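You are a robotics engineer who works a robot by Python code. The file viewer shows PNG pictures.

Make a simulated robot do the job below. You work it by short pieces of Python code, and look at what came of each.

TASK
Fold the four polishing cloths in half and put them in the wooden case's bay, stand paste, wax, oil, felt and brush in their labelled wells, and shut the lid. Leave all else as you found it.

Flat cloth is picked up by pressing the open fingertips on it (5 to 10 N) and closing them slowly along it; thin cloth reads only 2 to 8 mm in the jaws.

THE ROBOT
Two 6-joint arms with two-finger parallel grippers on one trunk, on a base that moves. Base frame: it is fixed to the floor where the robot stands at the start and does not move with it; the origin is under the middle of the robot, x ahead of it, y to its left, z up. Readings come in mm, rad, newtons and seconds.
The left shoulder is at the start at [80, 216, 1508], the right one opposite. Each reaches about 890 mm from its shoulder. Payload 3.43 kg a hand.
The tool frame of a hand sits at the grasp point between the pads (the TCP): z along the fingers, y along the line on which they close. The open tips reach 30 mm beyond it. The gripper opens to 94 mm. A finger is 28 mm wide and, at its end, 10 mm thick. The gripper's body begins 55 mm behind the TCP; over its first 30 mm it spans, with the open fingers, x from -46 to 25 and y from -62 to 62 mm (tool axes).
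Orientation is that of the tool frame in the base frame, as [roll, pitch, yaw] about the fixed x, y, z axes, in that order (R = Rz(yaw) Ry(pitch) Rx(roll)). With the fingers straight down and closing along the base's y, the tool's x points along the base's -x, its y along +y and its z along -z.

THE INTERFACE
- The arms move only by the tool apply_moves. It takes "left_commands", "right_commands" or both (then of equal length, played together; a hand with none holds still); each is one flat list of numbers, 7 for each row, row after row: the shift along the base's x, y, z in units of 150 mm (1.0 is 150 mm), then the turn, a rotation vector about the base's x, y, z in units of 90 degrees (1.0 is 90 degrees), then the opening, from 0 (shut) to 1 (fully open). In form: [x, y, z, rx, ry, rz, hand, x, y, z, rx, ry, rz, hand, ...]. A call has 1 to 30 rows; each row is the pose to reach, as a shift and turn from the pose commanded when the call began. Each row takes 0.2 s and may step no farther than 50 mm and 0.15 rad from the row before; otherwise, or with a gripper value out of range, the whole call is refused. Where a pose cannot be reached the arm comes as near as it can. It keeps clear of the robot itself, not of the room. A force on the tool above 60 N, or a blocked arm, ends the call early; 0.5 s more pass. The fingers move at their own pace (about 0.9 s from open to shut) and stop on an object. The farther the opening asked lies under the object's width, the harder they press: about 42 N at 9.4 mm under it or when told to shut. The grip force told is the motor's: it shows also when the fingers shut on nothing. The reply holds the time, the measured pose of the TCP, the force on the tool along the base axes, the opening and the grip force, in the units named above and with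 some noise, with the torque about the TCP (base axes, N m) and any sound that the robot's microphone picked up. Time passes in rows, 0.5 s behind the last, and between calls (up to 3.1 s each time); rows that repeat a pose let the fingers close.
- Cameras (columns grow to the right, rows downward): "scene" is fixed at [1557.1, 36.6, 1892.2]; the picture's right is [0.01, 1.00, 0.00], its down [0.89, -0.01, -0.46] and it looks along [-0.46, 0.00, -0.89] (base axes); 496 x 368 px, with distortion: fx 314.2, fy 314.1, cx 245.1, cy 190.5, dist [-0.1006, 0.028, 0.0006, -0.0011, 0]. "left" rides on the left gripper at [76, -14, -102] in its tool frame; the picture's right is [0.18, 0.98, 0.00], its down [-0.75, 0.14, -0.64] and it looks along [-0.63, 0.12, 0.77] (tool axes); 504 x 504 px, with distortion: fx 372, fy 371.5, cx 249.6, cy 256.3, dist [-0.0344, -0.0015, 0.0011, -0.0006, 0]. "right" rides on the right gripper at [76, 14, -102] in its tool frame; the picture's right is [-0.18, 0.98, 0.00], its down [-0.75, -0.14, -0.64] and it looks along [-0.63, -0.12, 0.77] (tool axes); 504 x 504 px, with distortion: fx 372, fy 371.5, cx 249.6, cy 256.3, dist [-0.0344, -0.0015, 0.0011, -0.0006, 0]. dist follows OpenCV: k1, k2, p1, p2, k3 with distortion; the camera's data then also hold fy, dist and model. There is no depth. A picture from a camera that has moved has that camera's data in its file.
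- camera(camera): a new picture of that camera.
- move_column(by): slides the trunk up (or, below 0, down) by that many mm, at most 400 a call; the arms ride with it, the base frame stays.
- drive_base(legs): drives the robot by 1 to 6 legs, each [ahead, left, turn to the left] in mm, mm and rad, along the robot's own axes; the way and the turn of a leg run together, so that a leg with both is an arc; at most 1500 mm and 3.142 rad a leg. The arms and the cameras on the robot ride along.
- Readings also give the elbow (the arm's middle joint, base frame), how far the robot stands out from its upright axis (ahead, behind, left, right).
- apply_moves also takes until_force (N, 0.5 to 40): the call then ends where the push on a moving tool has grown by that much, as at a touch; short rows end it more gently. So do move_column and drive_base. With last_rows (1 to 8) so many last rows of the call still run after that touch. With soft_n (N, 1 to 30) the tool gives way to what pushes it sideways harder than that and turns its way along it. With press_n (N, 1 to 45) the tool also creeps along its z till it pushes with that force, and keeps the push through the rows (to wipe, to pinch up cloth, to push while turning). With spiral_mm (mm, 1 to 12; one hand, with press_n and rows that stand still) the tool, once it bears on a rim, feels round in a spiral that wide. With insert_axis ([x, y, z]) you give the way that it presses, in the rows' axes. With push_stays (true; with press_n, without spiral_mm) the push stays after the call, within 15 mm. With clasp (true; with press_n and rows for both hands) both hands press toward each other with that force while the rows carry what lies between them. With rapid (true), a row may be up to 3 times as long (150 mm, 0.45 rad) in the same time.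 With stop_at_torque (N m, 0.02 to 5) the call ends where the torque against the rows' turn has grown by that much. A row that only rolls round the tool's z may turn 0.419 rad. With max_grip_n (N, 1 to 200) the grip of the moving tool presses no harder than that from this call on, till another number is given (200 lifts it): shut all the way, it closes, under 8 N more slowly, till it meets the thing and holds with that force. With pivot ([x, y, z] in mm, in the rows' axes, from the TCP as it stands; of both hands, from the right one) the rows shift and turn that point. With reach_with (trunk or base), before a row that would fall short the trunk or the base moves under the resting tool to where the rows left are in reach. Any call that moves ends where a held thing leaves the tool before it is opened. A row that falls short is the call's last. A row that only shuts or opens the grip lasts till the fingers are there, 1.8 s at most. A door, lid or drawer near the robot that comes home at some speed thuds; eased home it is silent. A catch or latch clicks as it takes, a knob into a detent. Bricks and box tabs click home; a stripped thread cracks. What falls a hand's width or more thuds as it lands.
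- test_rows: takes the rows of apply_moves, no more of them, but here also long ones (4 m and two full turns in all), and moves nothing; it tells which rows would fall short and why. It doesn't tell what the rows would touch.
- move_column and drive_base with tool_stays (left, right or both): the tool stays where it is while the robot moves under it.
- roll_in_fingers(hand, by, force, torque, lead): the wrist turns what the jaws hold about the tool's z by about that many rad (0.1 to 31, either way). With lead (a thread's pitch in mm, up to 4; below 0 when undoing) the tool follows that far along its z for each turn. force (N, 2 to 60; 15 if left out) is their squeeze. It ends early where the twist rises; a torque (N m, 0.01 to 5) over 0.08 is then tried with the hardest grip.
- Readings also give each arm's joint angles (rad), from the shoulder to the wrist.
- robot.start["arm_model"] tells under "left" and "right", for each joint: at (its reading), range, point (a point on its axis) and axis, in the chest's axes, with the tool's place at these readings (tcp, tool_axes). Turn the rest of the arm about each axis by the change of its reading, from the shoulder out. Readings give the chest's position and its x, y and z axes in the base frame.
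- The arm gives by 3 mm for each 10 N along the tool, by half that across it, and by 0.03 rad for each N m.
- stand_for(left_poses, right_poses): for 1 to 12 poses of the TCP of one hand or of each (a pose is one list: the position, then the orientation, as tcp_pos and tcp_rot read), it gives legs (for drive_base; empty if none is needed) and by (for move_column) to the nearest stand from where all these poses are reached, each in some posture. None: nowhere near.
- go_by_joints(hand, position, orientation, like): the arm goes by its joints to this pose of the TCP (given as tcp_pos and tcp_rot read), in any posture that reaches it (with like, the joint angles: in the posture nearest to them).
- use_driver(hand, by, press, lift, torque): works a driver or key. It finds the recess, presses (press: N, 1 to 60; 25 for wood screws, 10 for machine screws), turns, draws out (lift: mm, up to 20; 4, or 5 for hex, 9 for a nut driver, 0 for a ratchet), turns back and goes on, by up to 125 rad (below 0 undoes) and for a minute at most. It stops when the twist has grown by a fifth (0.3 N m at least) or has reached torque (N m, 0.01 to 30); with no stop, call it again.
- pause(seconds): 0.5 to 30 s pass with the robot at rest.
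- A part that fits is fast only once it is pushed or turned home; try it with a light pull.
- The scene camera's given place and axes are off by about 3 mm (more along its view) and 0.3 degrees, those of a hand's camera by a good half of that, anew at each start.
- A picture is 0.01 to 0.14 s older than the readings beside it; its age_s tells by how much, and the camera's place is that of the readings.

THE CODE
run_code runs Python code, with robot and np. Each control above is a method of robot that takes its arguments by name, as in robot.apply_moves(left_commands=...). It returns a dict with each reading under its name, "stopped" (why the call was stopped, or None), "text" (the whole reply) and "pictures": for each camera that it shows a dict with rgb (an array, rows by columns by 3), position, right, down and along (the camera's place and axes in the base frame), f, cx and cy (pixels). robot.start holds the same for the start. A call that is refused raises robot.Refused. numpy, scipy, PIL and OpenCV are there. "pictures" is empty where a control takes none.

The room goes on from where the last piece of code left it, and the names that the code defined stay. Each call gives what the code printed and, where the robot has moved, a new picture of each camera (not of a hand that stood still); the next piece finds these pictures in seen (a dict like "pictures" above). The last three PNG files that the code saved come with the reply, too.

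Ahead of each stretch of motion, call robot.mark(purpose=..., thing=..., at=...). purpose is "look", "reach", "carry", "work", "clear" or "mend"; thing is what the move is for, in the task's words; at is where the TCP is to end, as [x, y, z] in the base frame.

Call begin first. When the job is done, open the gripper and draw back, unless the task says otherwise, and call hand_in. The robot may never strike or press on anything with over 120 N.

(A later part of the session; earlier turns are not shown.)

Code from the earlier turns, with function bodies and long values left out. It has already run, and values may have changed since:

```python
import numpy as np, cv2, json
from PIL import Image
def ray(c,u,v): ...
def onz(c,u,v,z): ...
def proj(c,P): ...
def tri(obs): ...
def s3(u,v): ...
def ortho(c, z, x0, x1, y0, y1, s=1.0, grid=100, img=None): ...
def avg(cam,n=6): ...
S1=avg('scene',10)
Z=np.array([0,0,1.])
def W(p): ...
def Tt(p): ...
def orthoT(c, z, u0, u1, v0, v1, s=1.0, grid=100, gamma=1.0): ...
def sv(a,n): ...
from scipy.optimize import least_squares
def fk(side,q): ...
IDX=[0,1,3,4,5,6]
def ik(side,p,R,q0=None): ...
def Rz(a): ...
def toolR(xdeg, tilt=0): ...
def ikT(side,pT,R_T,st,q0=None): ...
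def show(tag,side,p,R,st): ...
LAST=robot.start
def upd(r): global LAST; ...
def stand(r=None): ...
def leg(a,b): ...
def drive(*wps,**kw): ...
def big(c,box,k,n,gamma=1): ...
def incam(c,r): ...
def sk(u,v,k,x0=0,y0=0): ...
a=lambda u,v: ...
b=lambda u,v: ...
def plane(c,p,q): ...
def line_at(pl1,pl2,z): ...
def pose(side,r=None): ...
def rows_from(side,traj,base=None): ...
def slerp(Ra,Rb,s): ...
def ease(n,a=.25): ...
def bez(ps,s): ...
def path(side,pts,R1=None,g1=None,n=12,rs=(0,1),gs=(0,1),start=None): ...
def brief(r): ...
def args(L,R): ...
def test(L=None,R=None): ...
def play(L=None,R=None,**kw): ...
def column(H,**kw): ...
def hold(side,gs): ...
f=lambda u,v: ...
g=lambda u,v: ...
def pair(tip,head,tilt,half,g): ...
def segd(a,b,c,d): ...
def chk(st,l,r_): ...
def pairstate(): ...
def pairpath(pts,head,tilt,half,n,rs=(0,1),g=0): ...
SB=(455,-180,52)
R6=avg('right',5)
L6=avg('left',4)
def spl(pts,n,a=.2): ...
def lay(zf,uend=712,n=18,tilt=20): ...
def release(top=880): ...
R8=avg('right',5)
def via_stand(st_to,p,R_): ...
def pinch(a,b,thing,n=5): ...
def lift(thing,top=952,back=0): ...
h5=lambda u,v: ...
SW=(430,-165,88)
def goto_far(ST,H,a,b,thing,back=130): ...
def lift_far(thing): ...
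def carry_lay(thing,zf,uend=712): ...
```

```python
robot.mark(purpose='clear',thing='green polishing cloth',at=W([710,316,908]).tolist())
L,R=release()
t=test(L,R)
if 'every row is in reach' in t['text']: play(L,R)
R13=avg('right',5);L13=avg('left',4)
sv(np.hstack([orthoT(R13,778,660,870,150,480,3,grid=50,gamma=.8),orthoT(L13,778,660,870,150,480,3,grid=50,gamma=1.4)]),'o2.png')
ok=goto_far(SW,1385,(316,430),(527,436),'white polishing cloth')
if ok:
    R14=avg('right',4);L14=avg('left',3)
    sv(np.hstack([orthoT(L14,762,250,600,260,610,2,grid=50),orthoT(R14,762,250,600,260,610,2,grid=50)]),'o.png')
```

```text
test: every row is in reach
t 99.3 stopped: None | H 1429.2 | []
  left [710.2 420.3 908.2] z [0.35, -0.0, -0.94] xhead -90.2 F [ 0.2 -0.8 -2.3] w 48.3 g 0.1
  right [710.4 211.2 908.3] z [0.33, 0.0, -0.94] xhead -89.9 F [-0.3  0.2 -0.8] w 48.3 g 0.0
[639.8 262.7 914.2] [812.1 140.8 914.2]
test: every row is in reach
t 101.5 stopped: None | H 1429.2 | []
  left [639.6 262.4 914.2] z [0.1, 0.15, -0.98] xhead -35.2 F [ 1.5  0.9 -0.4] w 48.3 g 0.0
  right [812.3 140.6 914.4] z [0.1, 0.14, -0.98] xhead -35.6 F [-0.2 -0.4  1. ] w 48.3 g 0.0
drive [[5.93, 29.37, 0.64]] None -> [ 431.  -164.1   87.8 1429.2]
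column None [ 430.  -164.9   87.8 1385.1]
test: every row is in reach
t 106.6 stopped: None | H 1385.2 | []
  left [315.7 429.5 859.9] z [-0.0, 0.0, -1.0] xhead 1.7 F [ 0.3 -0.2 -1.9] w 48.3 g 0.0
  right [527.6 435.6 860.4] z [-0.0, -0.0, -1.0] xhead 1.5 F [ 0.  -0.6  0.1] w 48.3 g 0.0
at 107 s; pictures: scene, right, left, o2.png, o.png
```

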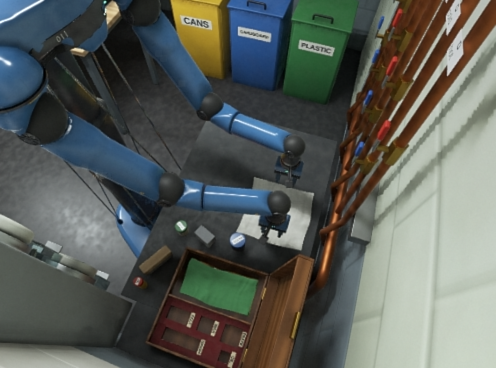

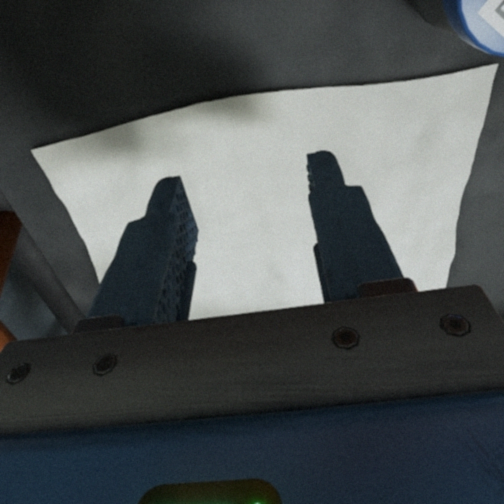

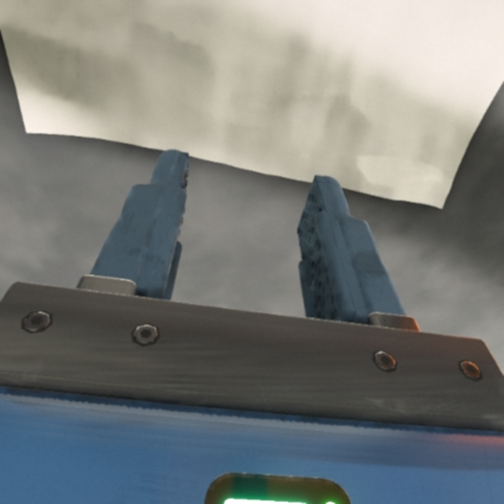

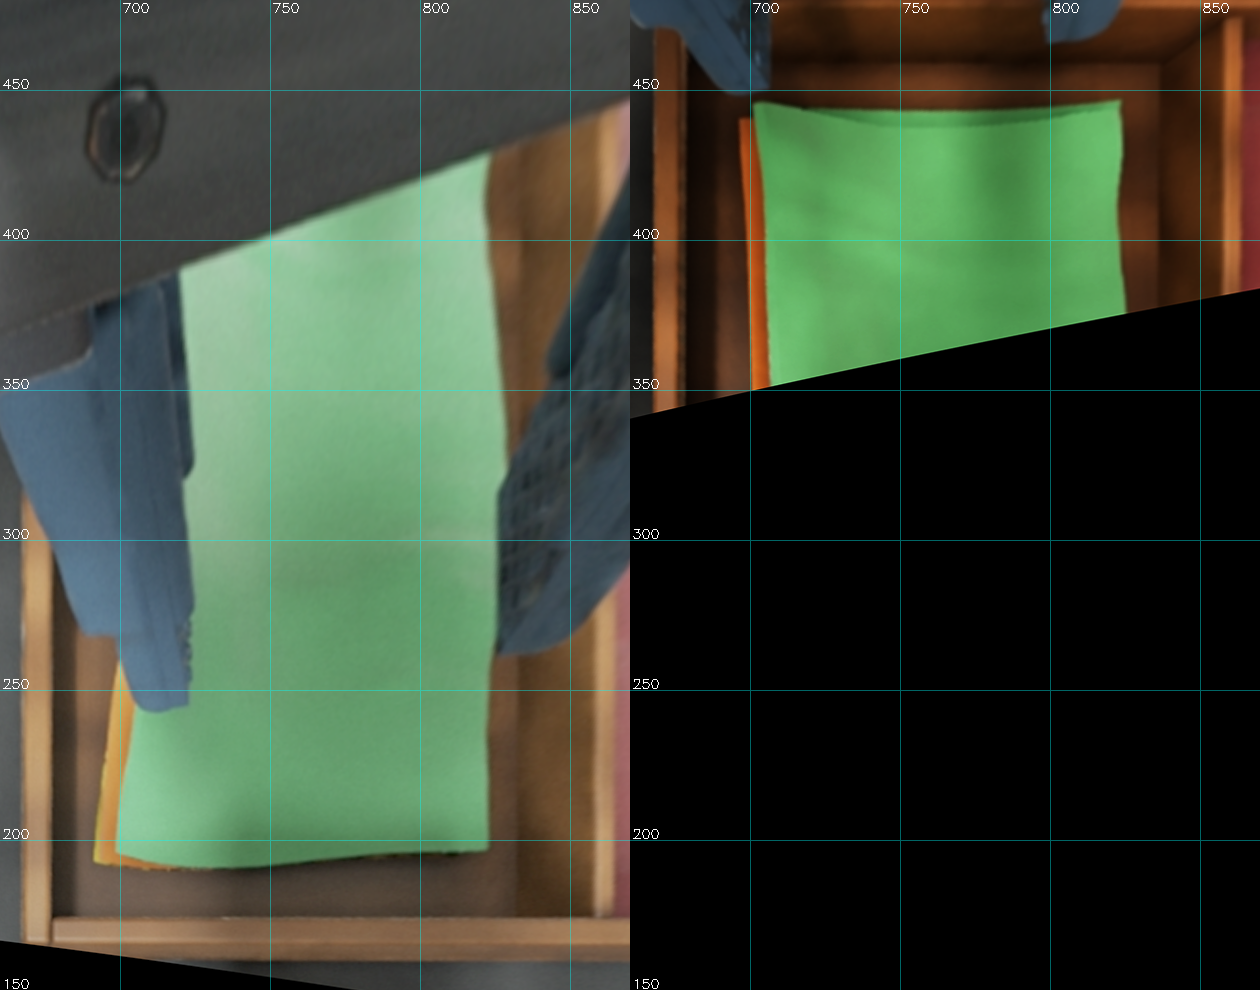

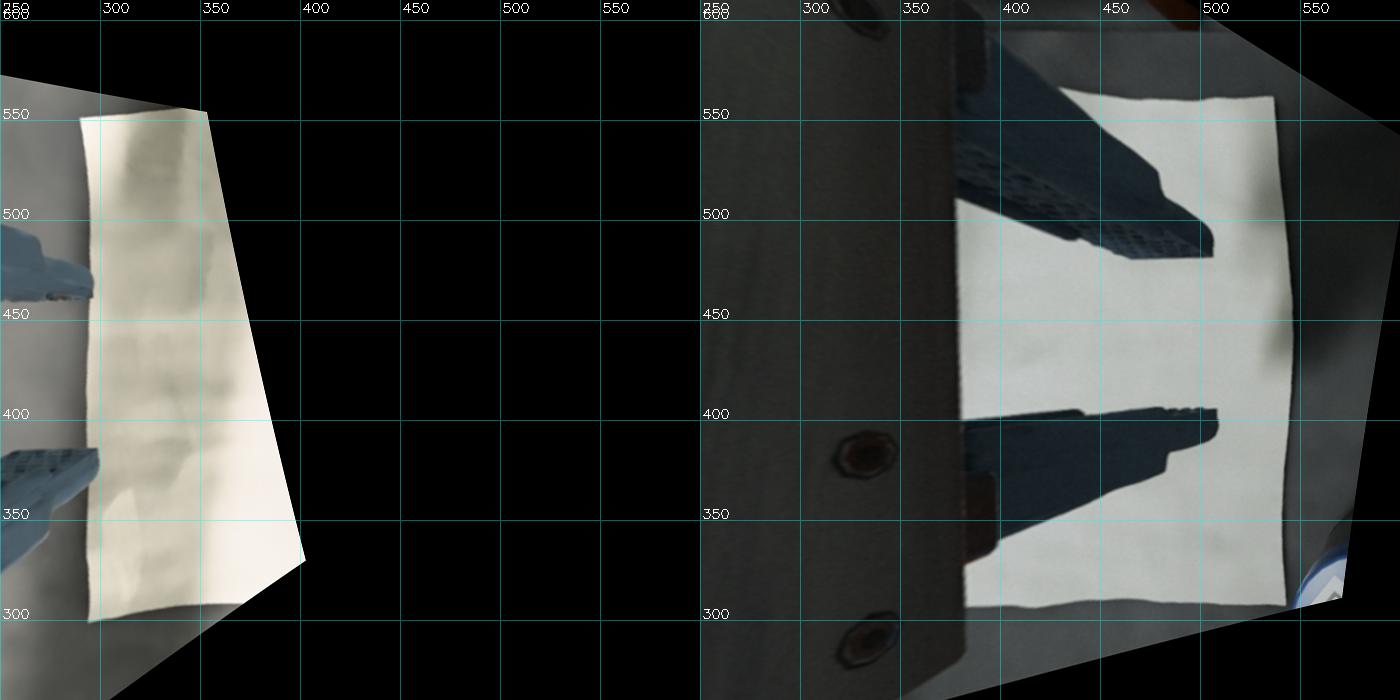

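```python
r=pinch((315,427),(524,434.5),'white polishing cloth')
if r and 1.5<min(r['left_gripper_width'],r['right_gripper_width']) and max(r['left_gripper_width'],r['right_gripper_width'])<8:
    r=lift_far('white polishing cloth')
```

```text
test: every row is in reach
t 108.2 stopped: None | H 1385.2 | []
  left [315.3 427.4 793.2] z [0.0, -0.0, -1.0] xhead 2.2 F [-0.2  0.3  1.1] w 48.3 g 0.0
  right [523.5 434.4 792.8] z [0.0, 0.0, -1.0] xhead 2.0 F [-0.4  0.1  2.7] w 48.3 g 0.1
t 111.7 stopped: None | H 1385.2 | []
  left [316.1 428.6 791.6] z [0.0, 0.01, -1.0] xhead 1.9 F [1.2 0.2 7.8] w 2.3 g 35.3
  right [523.1 434.3 791.8] z [0.0, 0.0, -1.0] xhead 2.0 F [-1.8 -1.1  7.8] w 2.3 g 34.4
column None [ 429.9 -163.5   87.8 1430.4]
t 112.9 stopped: None | H 1430.4 | []
  left [315.4 427.9 831.6] z [0.0, -0.0, -1.0] xhead 1.9 F [ 0.3  0.2 -1.5] w 2.3 g 35.5
  right [523.2 434.8 833.1] z [0.0, 0.0, -1.0] xhead 2.0 F [-1.3  0.1  1. ] w 2.3 g 34.9
test: every row is in reach
t 115.7 stopped: None | H 1430.4 | []
  left [285.  301.1 980.6] z [-0.02, 0.34, -0.94] xhead 2.2 F [ 0.7  0.9 -1.3] w 2.3 g 35.3
  right [492.9 308.3 980.4] z [-0.01, 0.34, -0.94] xhead 2.0 F [0.6 1.1 0.5] w 2.3 g 34.1
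at 116 s; pictures: scene, right, left
```

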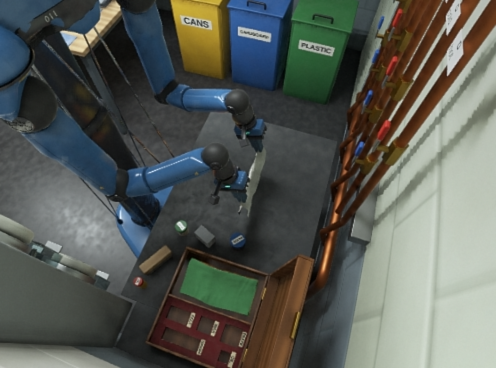

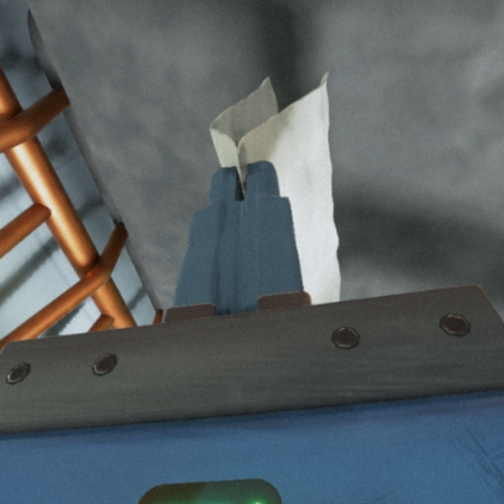

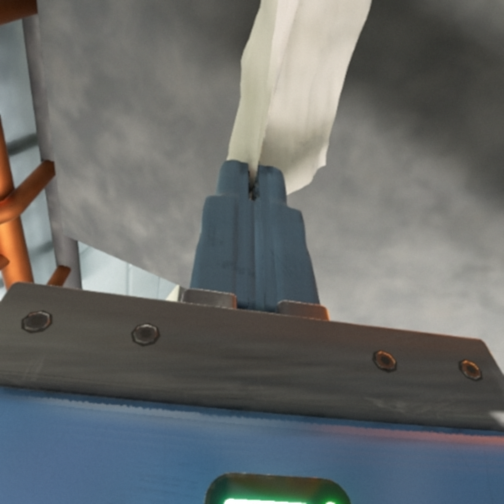

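```python
r=carry_lay('white polishing cloth',789,uend=711)
big(avg('scene',2),(130,180,330,368),5,'s.png')
R15=avg('right',4);L15=avg('left',3)
```

```text
drive [[-6.25, -29.5, -0.62]] None -> [ 454.2 -178.9   52.6 1430.4]
[696.9 236.6 952.3] -33.16129222671684
test: every row is in reach
t 125.0 stopped: None | H 1430.4 | []
  left [701.6 419.3 817.1] z [0.34, -0.0, -0.94] xhead -90.0 F [ 1.5 -1.2  0.2] w 2.3 g 35.2
  right [701.3 211.9 817.8] z [0.34, 0.0, -0.94] xhead -90.0 F [ 0.4  1.6 -0.2] w 2.3 g 33.9
at 125 s; pictures: scene, right, left, s.png
```

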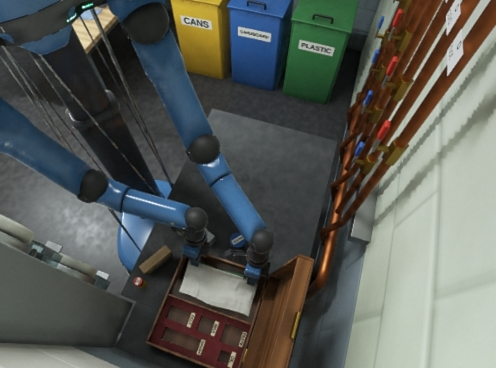

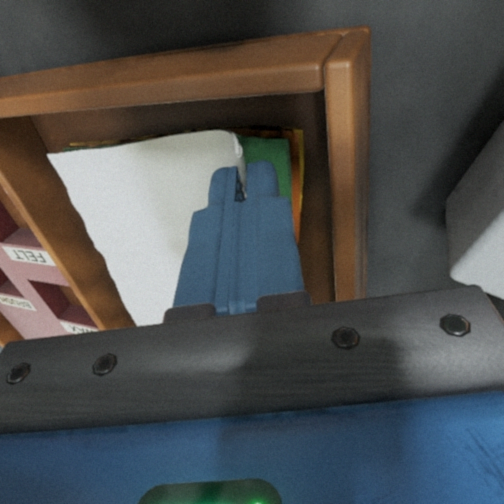

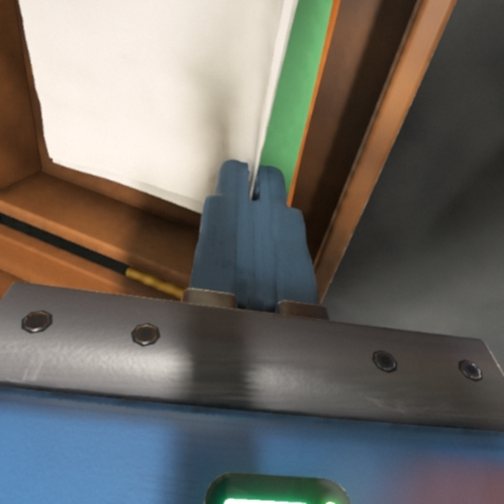

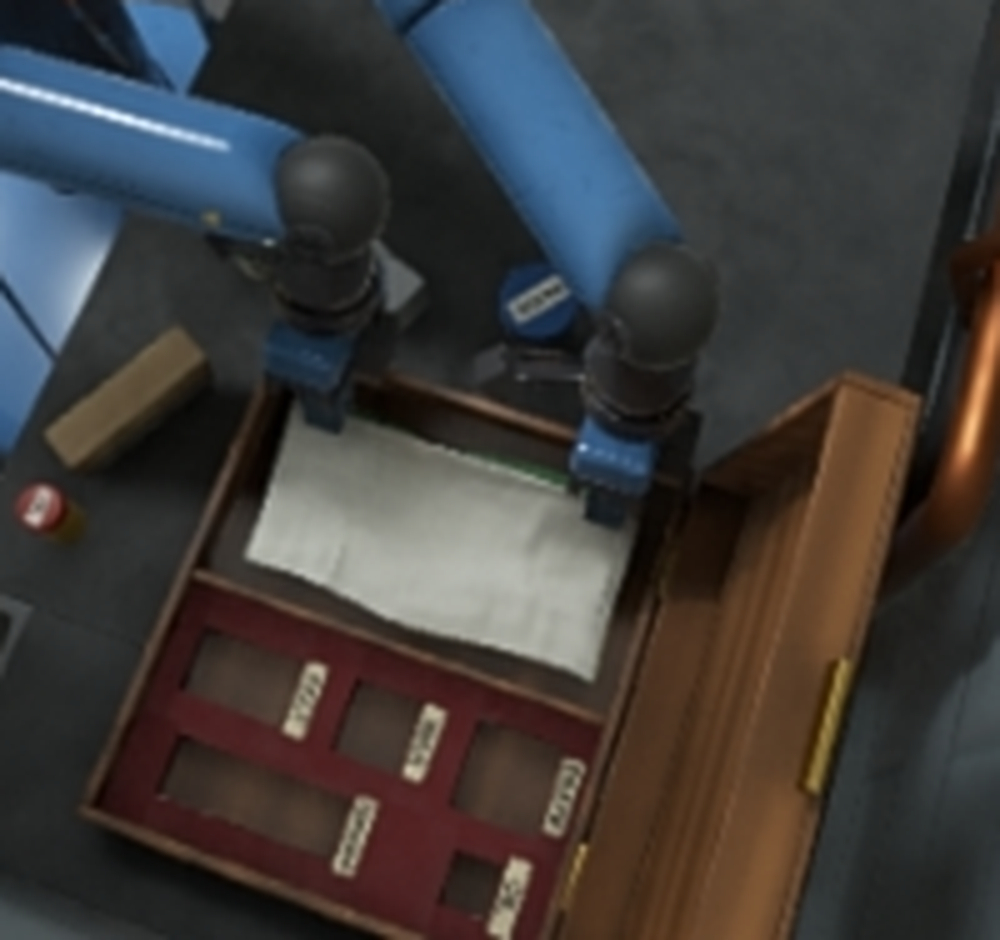

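```python
robot.mark(purpose='clear',thing='white polishing cloth',at=W([710,316,908]).tolist())
L,R=release()
t=test(L,R)
if 'every row is in reach' in t['text']: play(L,R)
R16=avg('right',5);L16=avg('left',4)
sv(np.hstack([orthoT(R16,781,660,870,150,480,3,grid=50,gamma=1),orthoT(L16,781,660,870,150,480,3,grid=50,gamma=2)]),'o2.png')
# insert's height: felt well's front corners from two places
for a_,b_ in[((254,43),(45,93)),((314,36),(88,89))]:
    p,e=tri([(R6,*a_),(R8,*b_)]);print(Tt(p),e)
sv(np.hstack([orthoT(R6,786,830,1030,150,480,3,grid=50,gamma=.7),orthoT(R16,786,830,1030,150,480,3,grid=50,gamma=.8)]),'o.png')
sv(np.hstack([orthoT(L6,786,830,1030,150,480,3,grid=50),orthoT(L16,786,830,1030,150,480,3,grid=50),orthoT(S1,786,830,1030,150,480,3,grid=50)]),'o3.png')
```

```text
test: every row is in reach
t 127.7 stopped: None | H 1430.4 | []
  left [709.9 419.7 908.2] z [0.34, 0.0, -0.94] xhead -89.9 F [-0.2 -0.5 -1.7] w 48.3 g 0.0
  right [710.  211.4 907.4] z [0.34, -0.0, -0.94] xhead -90.2 F [-0.9 -0.8 -0.1] w 48.3 g 0.0
[914.1 188.1 783.9] [0.4, 0.4]
[869.8 188.3 786.1] [0.1, 0.1]
at 128 s; pictures: scene, right, left, o2.png, o.png, o3.png
```

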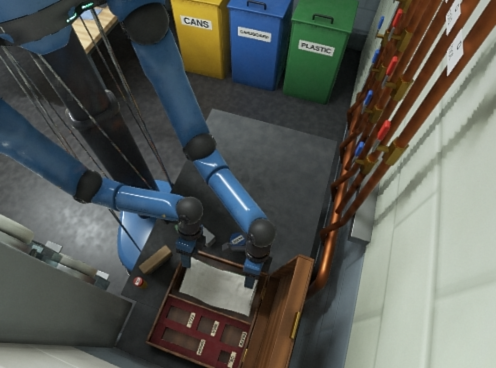

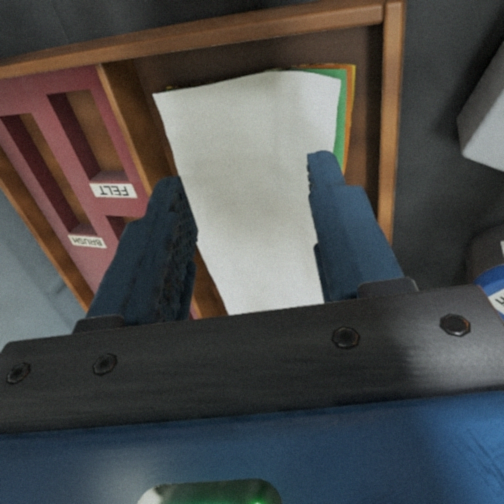

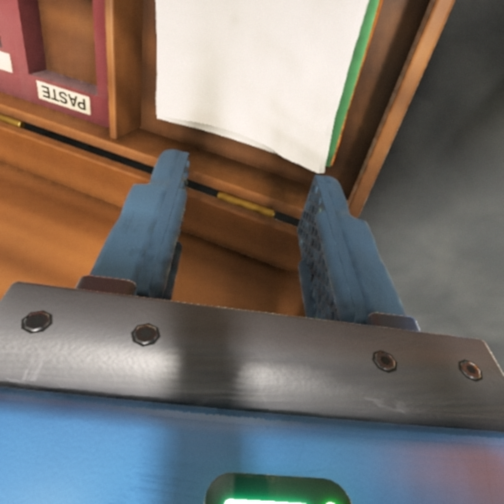

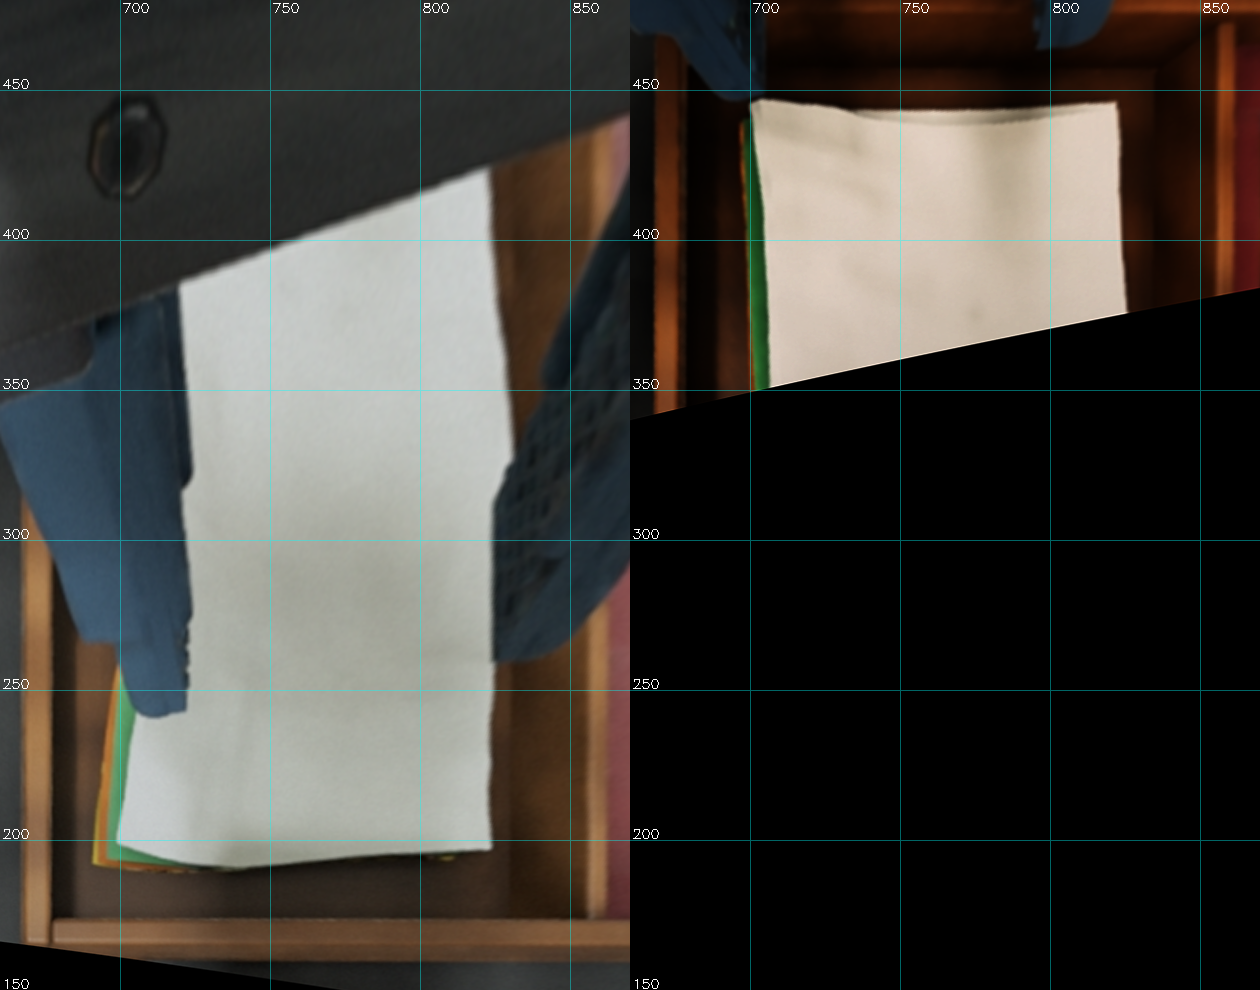

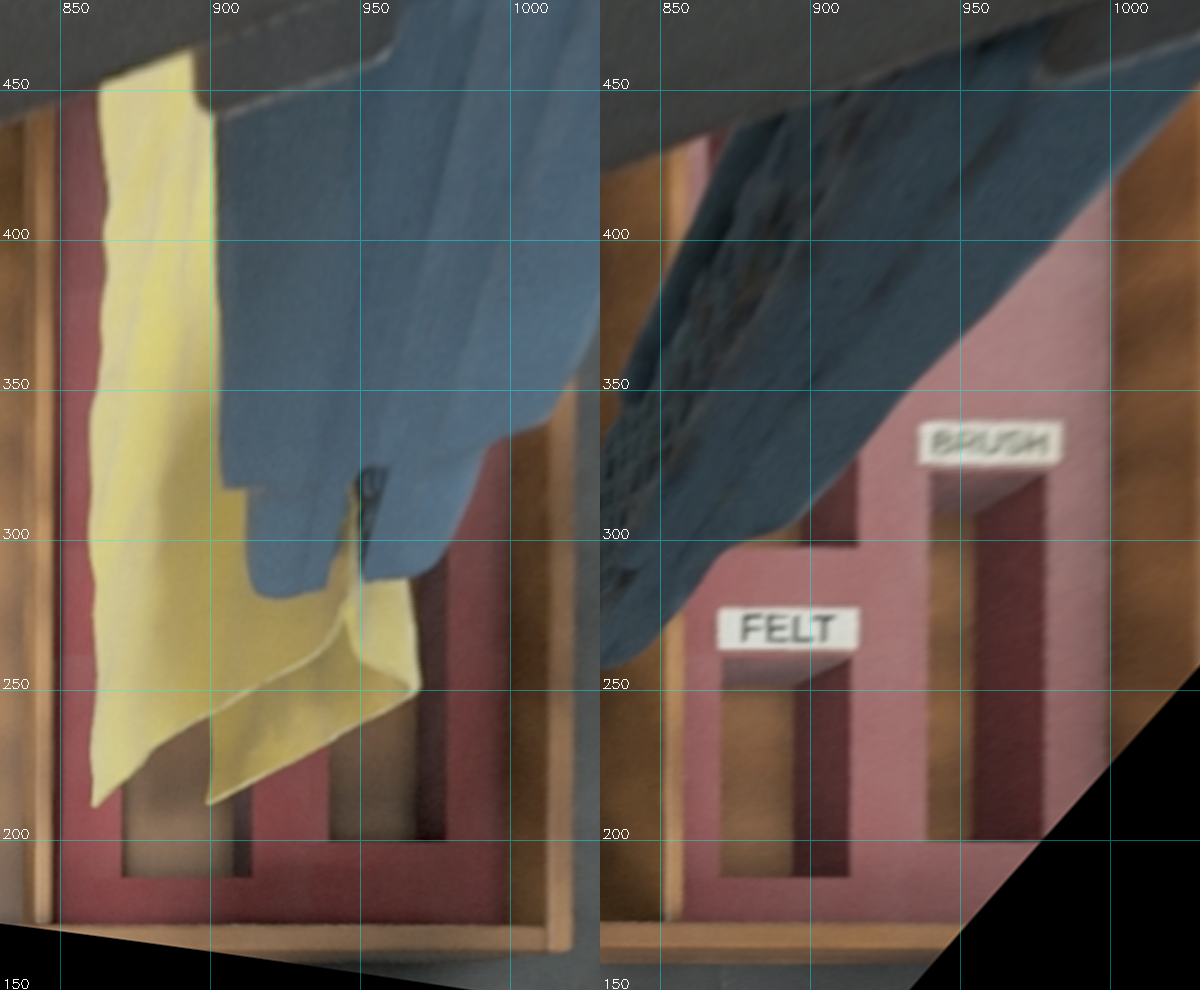

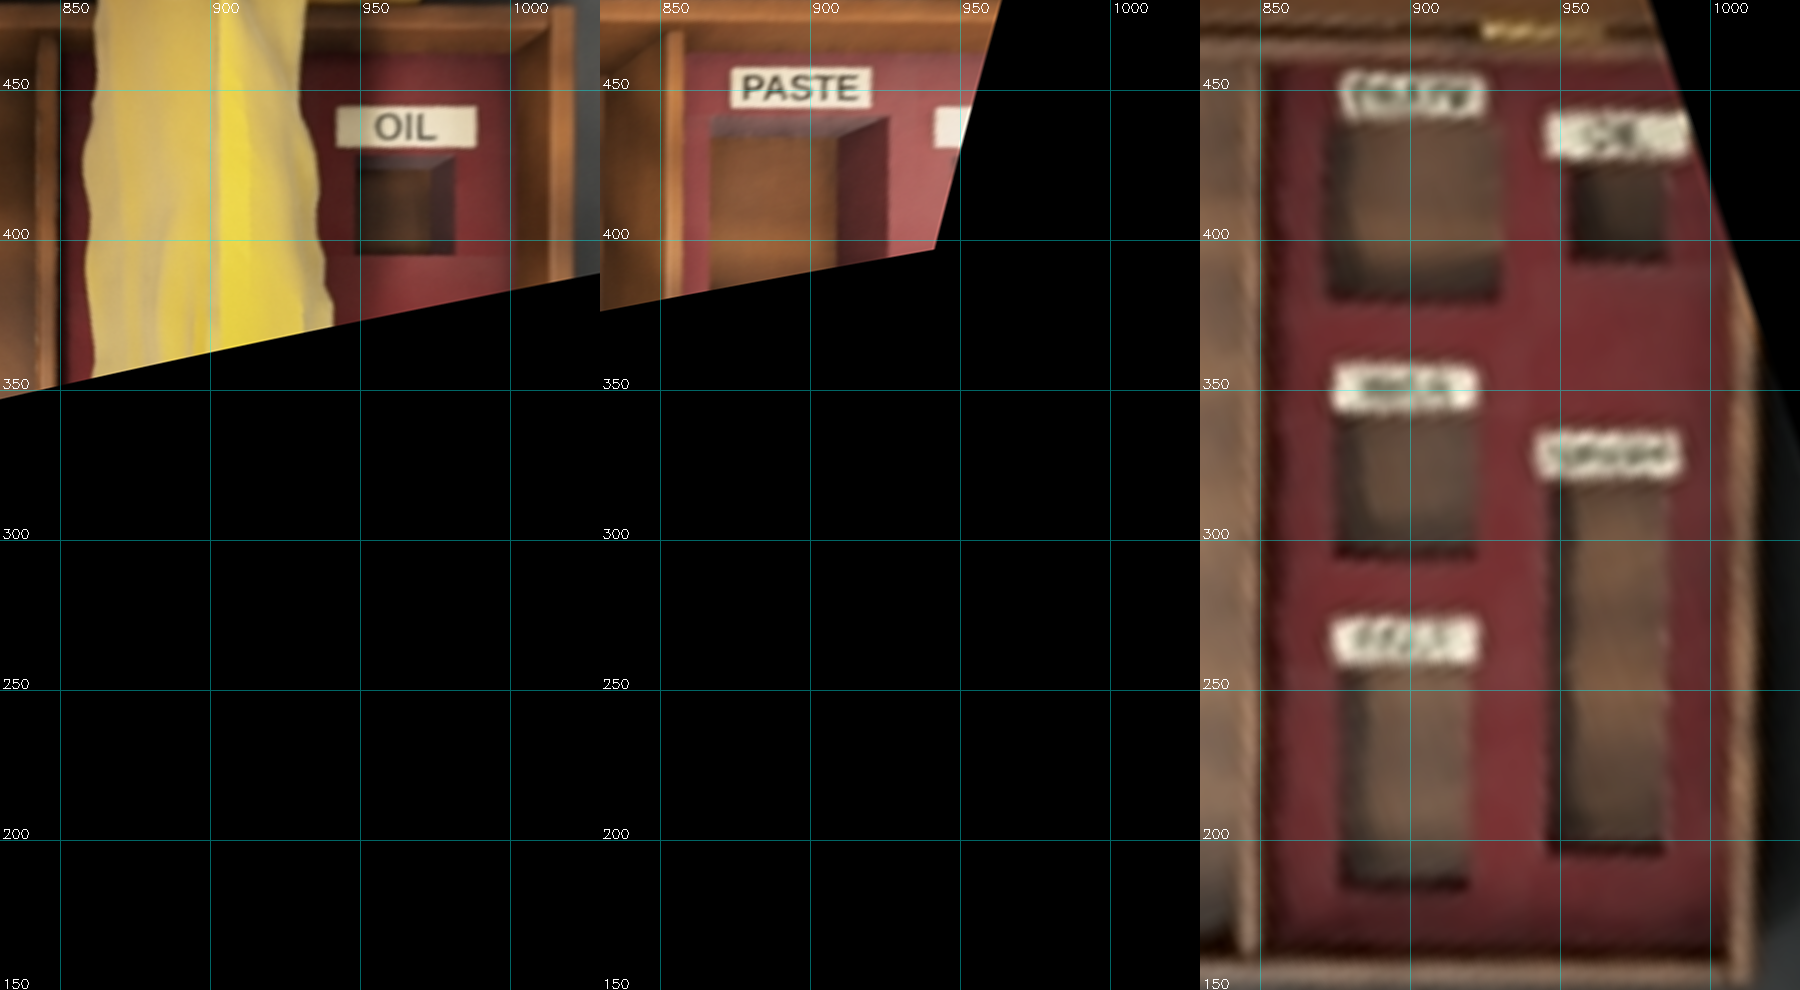

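```python
def toolP(xdeg,p=0):
    a=np.radians(xdeg);xh=np.array([np.cos(a),np.sin(a),0]);p=np.radians(p)
    x=np.cos(p)*xh-np.sin(p)*Z;z=-np.sin(p)*xh-np.cos(p)*Z
    return np.stack([x,np.cross(z,x),z],1)
def chk1(tag,side,p,R_,st):
    q,e,m,pts=ikT(side,p,R_,st);print(tag,np.array(p).round(),'err %.1f'%e,'mar %.2f(j%d)'%(m.min(),m.argmin()),'q',[round(float(x),2) for x in q[IDX]],'elbow',pts[3].round(),'wrist',pts[5].round())
SI=(474,-225,25);HI=1350
WELL=dict(paste=(896.2,411.6),wax=(892.2,321.7),oil=(965,411.5),felt=(892.2,224.2),brush=(959,261.3))
PICK=dict(paste=(595,332),wax=(606,114),oil=(840,55),felt=(606,208),brush=(748,77))
ORI=dict(paste=(230,230,15),wax=(230,230,8),oil=(190,218,25),felt=(247,270,0),brush=(149,90,0))
for k in WELL:
    a,b,p=ORI[k];zg=830 if k=='oil' else 815
    for nm,xy,h,z in[('pick',PICK[k],a,zg),('up',PICK[k],a,zg+70),('mid',(np.array(PICK[k])+WELL[k])/2,(a+b)/2,zg+70),('over',WELL[k],b,zg+60),('well',WELL[k],b,zg+8)]:
        chk1(k+' '+nm,'left',[*xy,z],toolP(h,p),SI+(HI,))
chk1('park','right',[700,-155,830],toolP(255,0),SI+(HI,))
```

```text
paste pick [595 332 815] err 0.0 mar 0.48(j4) q [0.78, -0.14, 1.91, 0.09, -1.52, -0.34] elbow [451.  -8. 986.] wrist [ 561.  291. 1013.]
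paste up [595 332 885] err 0.0 mar 0.26(j4) q [0.78, -0.1, 2.09, 0.09, -1.75, -0.32] elbow [456.   6. 986.] wrist [ 561.  291. 1083.]
paste mid [746. 372. 885.] err 0.0 mar 0.33(j4) q [0.47, 0.19, 1.75, 0.01, -1.68, -0.03] elbow [ 521.   88. 1002.] wrist [ 711.  331. 1083.]
paste over [896. 412. 875.] err 0.0 mar 0.56(j4) q [0.3, 0.58, 1.13, -0.04, -1.45, 0.14] elbow [ 625.  157. 1066.] wrist [ 862.  371. 1073.]
paste well [896. 412. 823.] err 0.0 mar 0.73(j4) q [0.3, 0.59, 0.95, -0.04, -1.28, 0.15] elbow [ 627.  159. 1069.] wrist [ 862.  371. 1021.]
wax pick [606 114 815] err 0.0 mar 0.34(j2) q [0.15, -0.56, 2.23, -0.04, -1.54, 0.28] elbow [ 321.  -85. 1023.] wrist [ 588.   92. 1018.]
wax up [606 114 885] err 0.0 mar 0.13(j2) q [0.15, -0.54, 2.44, -0.04, -1.77, 0.28] elbow [ 328.  -81. 1020.] wrist [ 588.   92. 1088.]
wax mid [749. 218. 885.] err 0.0 mar 0.14(j4) q [0.17, -0.01, 2.02, -0.04, -1.87, 0.25] elbow [482.  23. 987.] wrist [ 731.  196. 1088.]
wax over [892. 322. 875.] err 0.0 mar 0.34(j4) q [0.18, 0.46, 1.33, -0.04, -1.66, 0.25] elbow [ 614.  117. 1043.] wrist [ 874.  300. 1078.]
wax well [892. 322. 823.] err 0.0 mar 0.50(j4) q [0.18, 0.46, 1.18, -0.04, -1.5, 0.26] elbow [ 613.  116. 1042.] wrist [ 874.  300. 1026.]
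oil pick [840  55 830] err 0.0 mar 0.64(j2) q [-0.32, -0.15, 1.93, -0.02, -1.34, 0.06] elbow [439.   2. 986.] wrist [ 755.   40. 1016.]
oil up [840  55 900] err 0.0 mar 0.44(j4) q [-0.32, -0.11, 2.11, -0.02, -1.57, 0.05] elbow [453.   4. 986.] wrist [ 755.   40. 1086.]
oil mid [902. 233. 900.] err 0.0 mar 0.49(j4) q [0.05, 0.2, 1.75, 0.03, -1.52, -0.06] elbow [ 550.   54. 1002.] wrist [ 823.  198. 1086.]
oil over [965. 412. 890.] err 0.0 mar 0.78(j4) q [0.24, 0.64, 1.03, 0.01, -1.23, -0.01] elbow [ 647.  158. 1082.] wrist [ 897.  358. 1076.]
oil well [965. 412. 838.] err 0.0 mar 0.78(j2) q [0.24, 0.67, 0.82, 0.01, -1.05, -0.01] elbow [ 652.  162. 1088.] wrist [ 897.  358. 1024.]
felt pick [606 208 815] err 0.0 mar 0.23(j4) q [0.5, -0.28, 2.06, -0.0, -1.78, 0.24] elbow [417. -48. 992.] wrist [ 606.  208. 1020.]
felt up [606 208 885] err 0.0 mar 0.00(j4) q [0.5, -0.24, 2.25, -0.0, -2.01, 0.24] elbow [426. -36. 989.] wrist [ 606.  208. 1090.]
felt mid [749. 216. 885.] err 0.0 mar 0.00(j4) q [0.19, 0.06, 1.94, 0.0, -2.0, 0.75] elbow [503.  38. 991.] wrist [ 749.  216. 1090.]
felt over [892. 224. 875.] err 0.0 mar 0.16(j4) q [0.03, 0.39, 1.45, 0.0, -1.84, 1.1] elbow [ 610.   82. 1030.] wrist [ 892.  224. 1080.]
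felt well [892. 224. 823.] err 0.0 mar 0.32(j4) q [0.03, 0.38, 1.3, 0.0, -1.69, 1.1] elbow [ 607.   80. 1028.] wrist [ 892.  224. 1028.]
brush pick [748  77 815] err 0.0 mar 0.21(j4) q [-0.19, -0.15, 1.94, 0.0, -1.79, -0.79] elbow [440.   0. 986.] wrist [ 748.   77. 1020.]
brush up [748  77 885] err 0.0 mar -0.01(j4) q [-0.19, -0.1, 2.12, 0.0, -2.02, -0.79] elbow [455.   4. 986.] wrist [ 748.   77. 1090.]
brush mid [854. 169. 885.] err 0.0 mar 0.06(j4) q [-0.04, 0.24, 1.71, 0.0, -1.95, -1.45] elbow [ 568.   51. 1007.] wrist [ 854.  169. 1090.]
brush over [959. 261. 875.] err 0.0 mar 0.33(j4) q [0.04, 0.64, 1.04, 0.0, -1.68, -2.04] elbow [ 674.  116. 1082.] wrist [ 959.  261. 1080.]
brush well [959. 261. 823.] err 0.0 mar 0.51(j4) q [0.04, 0.66, 0.84, 0.0, -1.5, -2.04] elbow [ 679.  118. 1087.] wrist [ 959.  261. 1028.]
park [ 700 -155  830] err 0.0 mar 0.19(j4) q [-0.87, -0.31, 2.13, 0.0, -1.82, -0.0] elbow [ 617. -461.  994.] wrist [ 700. -155. 1035.]
at 128 s; pictures: none, as the robot has not moved
```

```python
HI=1370
Rp=toolP(255,15);pre=np.array([595,332,814])-75*Rp[:,2]
pr,Rr=via_stand(SI,[700,-155,895],toolP(255,0));print(pr,pre)
L=path('left',[pre],Rp,76/94,n=9);R=path('right',[pr],Rr,48/94,n=9)
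t=test(L,R)
robot.mark(purpose='reach',thing='paste',at=W([595,332,814]).tolist())
if 'every row is in reach' in t['text']: play(L,R)
LA=avg('left',4);big(LA,(60,0,440,300),3,'l.png')
```

```text
[623. -13. 895.] [590.  313.2 886.4]
test: every row is in reach
t 129.9 stopped: None | H 1430.4 | []
  left [589.4 313.  886.3] z [0.07, 0.25, -0.97] xhead -105.1 F [ 0.9  0.1 -0.6] w 75.2 g 0.0
  right [622.3 -12.6 895.8] z [0.0, 0.01, -1.0] xhead -77.4 F [0.6 1.3 1.2] w 48.3 g 0.1
at 130 s; pictures: scene, right, left, l.png
```

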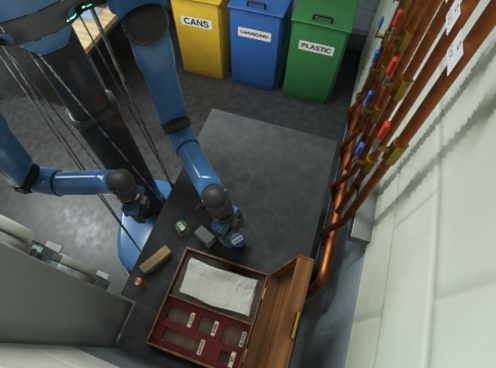

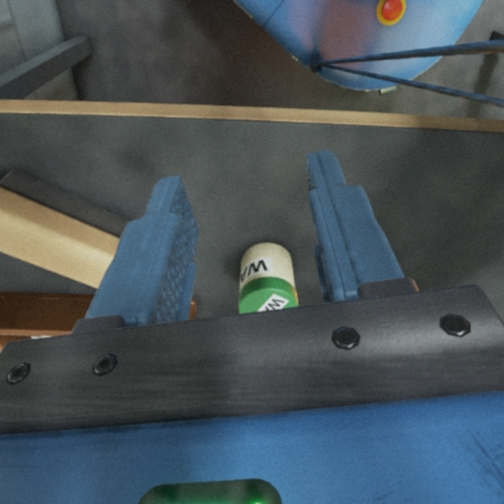

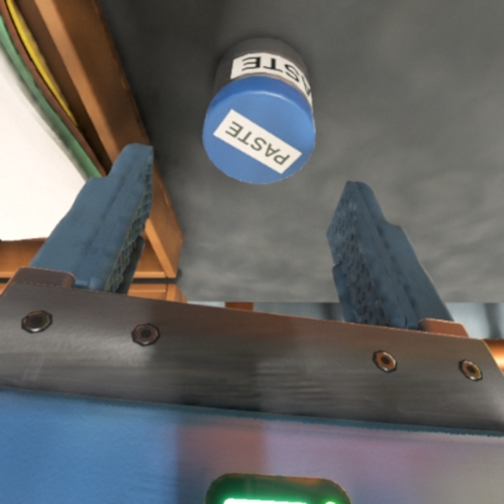

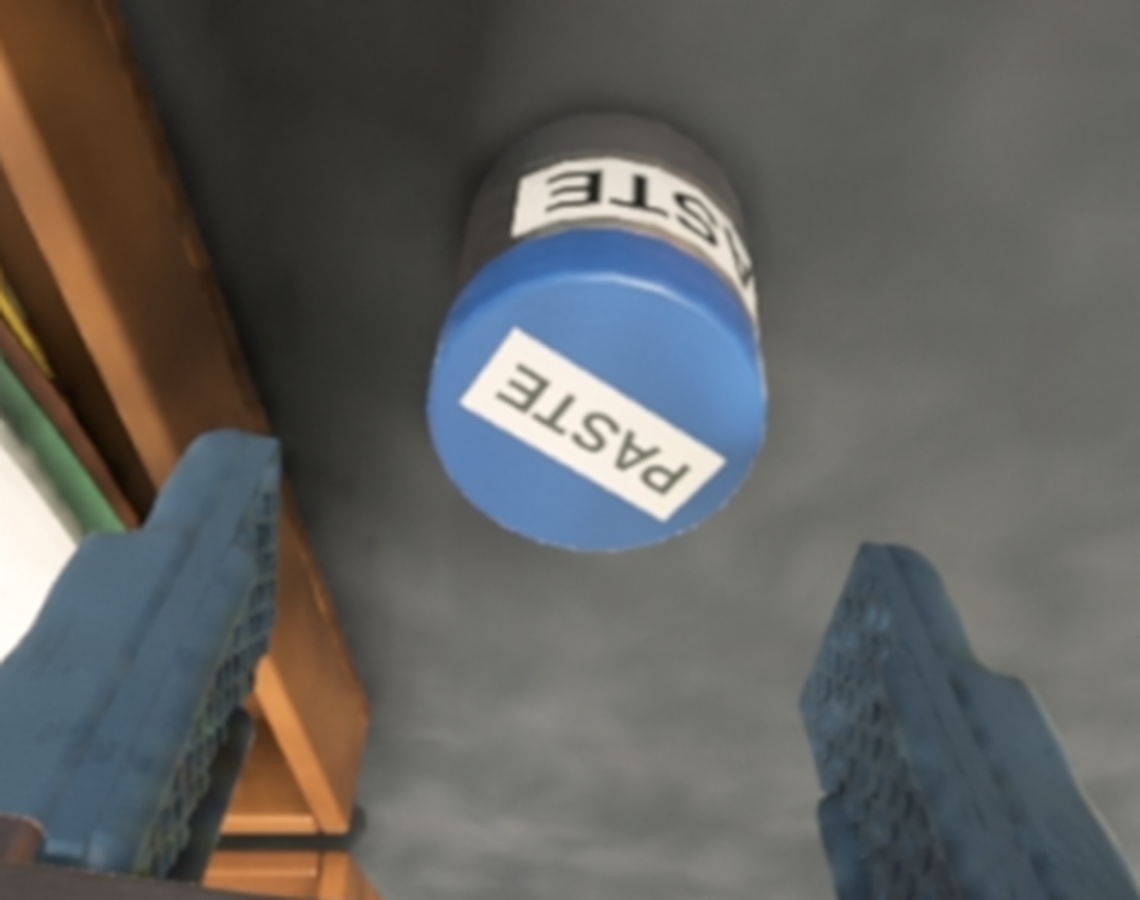

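```python
def fitcyl(c,top,base,z0=760.,x0=(595,332,27,45),dr=0):
    def f(x):
        e=[np.linalg.norm(Tt(onz(c,*p,z0+x[3]))[:2]-x[:2])-x[2] for p in top]
        e+=[np.linalg.norm(Tt(onz(c,*p,z0))[:2]-x[:2])-(x[2]-dr) for p in base]
        return e
    r=least_squares(f,x0);return r.x,np.round(r.fun,1)
def drawT(c,curves,box,k,n,gamma=1):
    x0,y0,x1,y1=box;g=(255*(c['rgb']/255.)**gamma).astype(np.uint8)
    im=np.array(Image.fromarray(g[y0:y1,x0:x1]).resize(((x1-x0)*k,(y1-y0)*k),Image.LANCZOS))
    for cu in curves:
        uv=(proj(c,W(cu))-[x0,y0]+.5)*k-.5
        cv2.polylines(im,[np.round(uv*16).astype(np.int32)],False,(255,0,255),1,cv2.LINE_AA,4)
    sv(im,n)
def circ(cx,cy,r,z): 
    a=np.linspace(0,2*np.pi,60);return np.stack([cx+r*np.cos(a),cy+r*np.sin(a),z+0*a],1)
q=lambda u,v:sk(u,v,3,60,0)
top=[q(*p) for p in[(428,410),(445,475),(500,527),(600,551),(690,527),(745,475),(767,405),(600,274),(690,298),(520,289)]]
base=[q(*p) for p in[(605,112),(540,127),(680,132),(495,168),(725,175)]]
x,e=fitcyl(LA,top,base);print(x,e)
p,e=tri([(S1,*g(765,241)),(LA,*q(592,420))]);print(Tt(p),e)
drawT(LA,[circ(*x[:3],760),circ(*x[:3],760+x[3])],(170,10,350,200),6,'l.png',.8)
```

```text
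[591.1 331.4  28.   51.4] [-0.   0.4  0.5 -0.1 -0.5 -0.4  0.6 -0.   0.2 -0.2  0.2  0.1  0.2 -0.8 -0.2]
[592.9 327.3 812.9] [1.9, 1.9]
at 130 s; pictures: l.png
```

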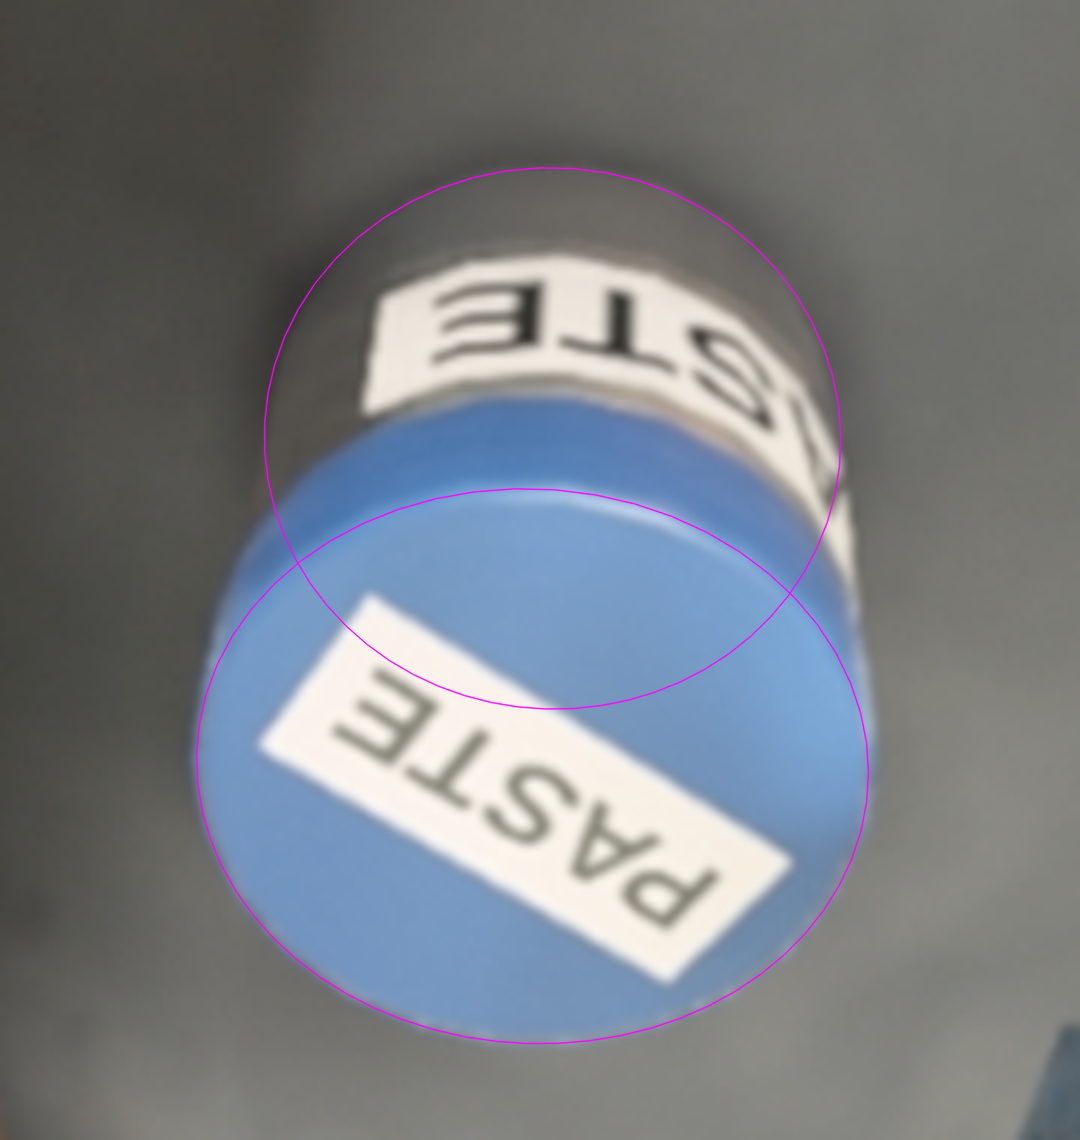

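```python
OBJ={}
def grasp(name,ctr,zc,R_,gopen,dz=16,n=6,force=20):
    tcp=np.array([ctr[0],ctr[1],zc])-dz*R_[:,2]
    L=path('left',[tcp-35*R_[:,2],tcp],R_,gopen/94,n=n,rs=(0,.6),gs=(0,.6))
    L+=[(tcp,R_,gopen/94),(tcp,R_,0.),(tcp,R_,0.)]
    t=test(L)
    if 'every row is in reach' not in t['text']: return
    r=play(L,max_grip_n=force)
    p,Rm=pose('left');o=Rm.T@(np.array([ctr[0],ctr[1],760.])-p);print('base in tool',o)
    OBJ[name]=dict(base=o,up=Rm.T@Z,R=Rm)
    return r
r=grasp('paste',(591.1,331.4),801,Rp,74)
LB=avg('left',4)
drawT(LB,[circ(*x[:3],760),circ(*x[:3],760+x[3])],(100,60,420,320),4,'l.png',.8)
```

```text
test: every row is in reach
t 134.1 stopped: None | H 1430.4 | []
  left [590.  327.2 817. ] z [0.06, 0.25, -0.97] xhead -105.2 F [-0.2  0.3  1. ] w 55.5 g 20.7
  right [622.3 -12.7 895.5] z [0.0, 0.01, -1.0] xhead -77.4 F [0.8 1.2 1.2] w 48.3 g 0.1
base in tool [10.3 -0.1 56.2]
at 134 s; pictures: scene, left, l.png
```

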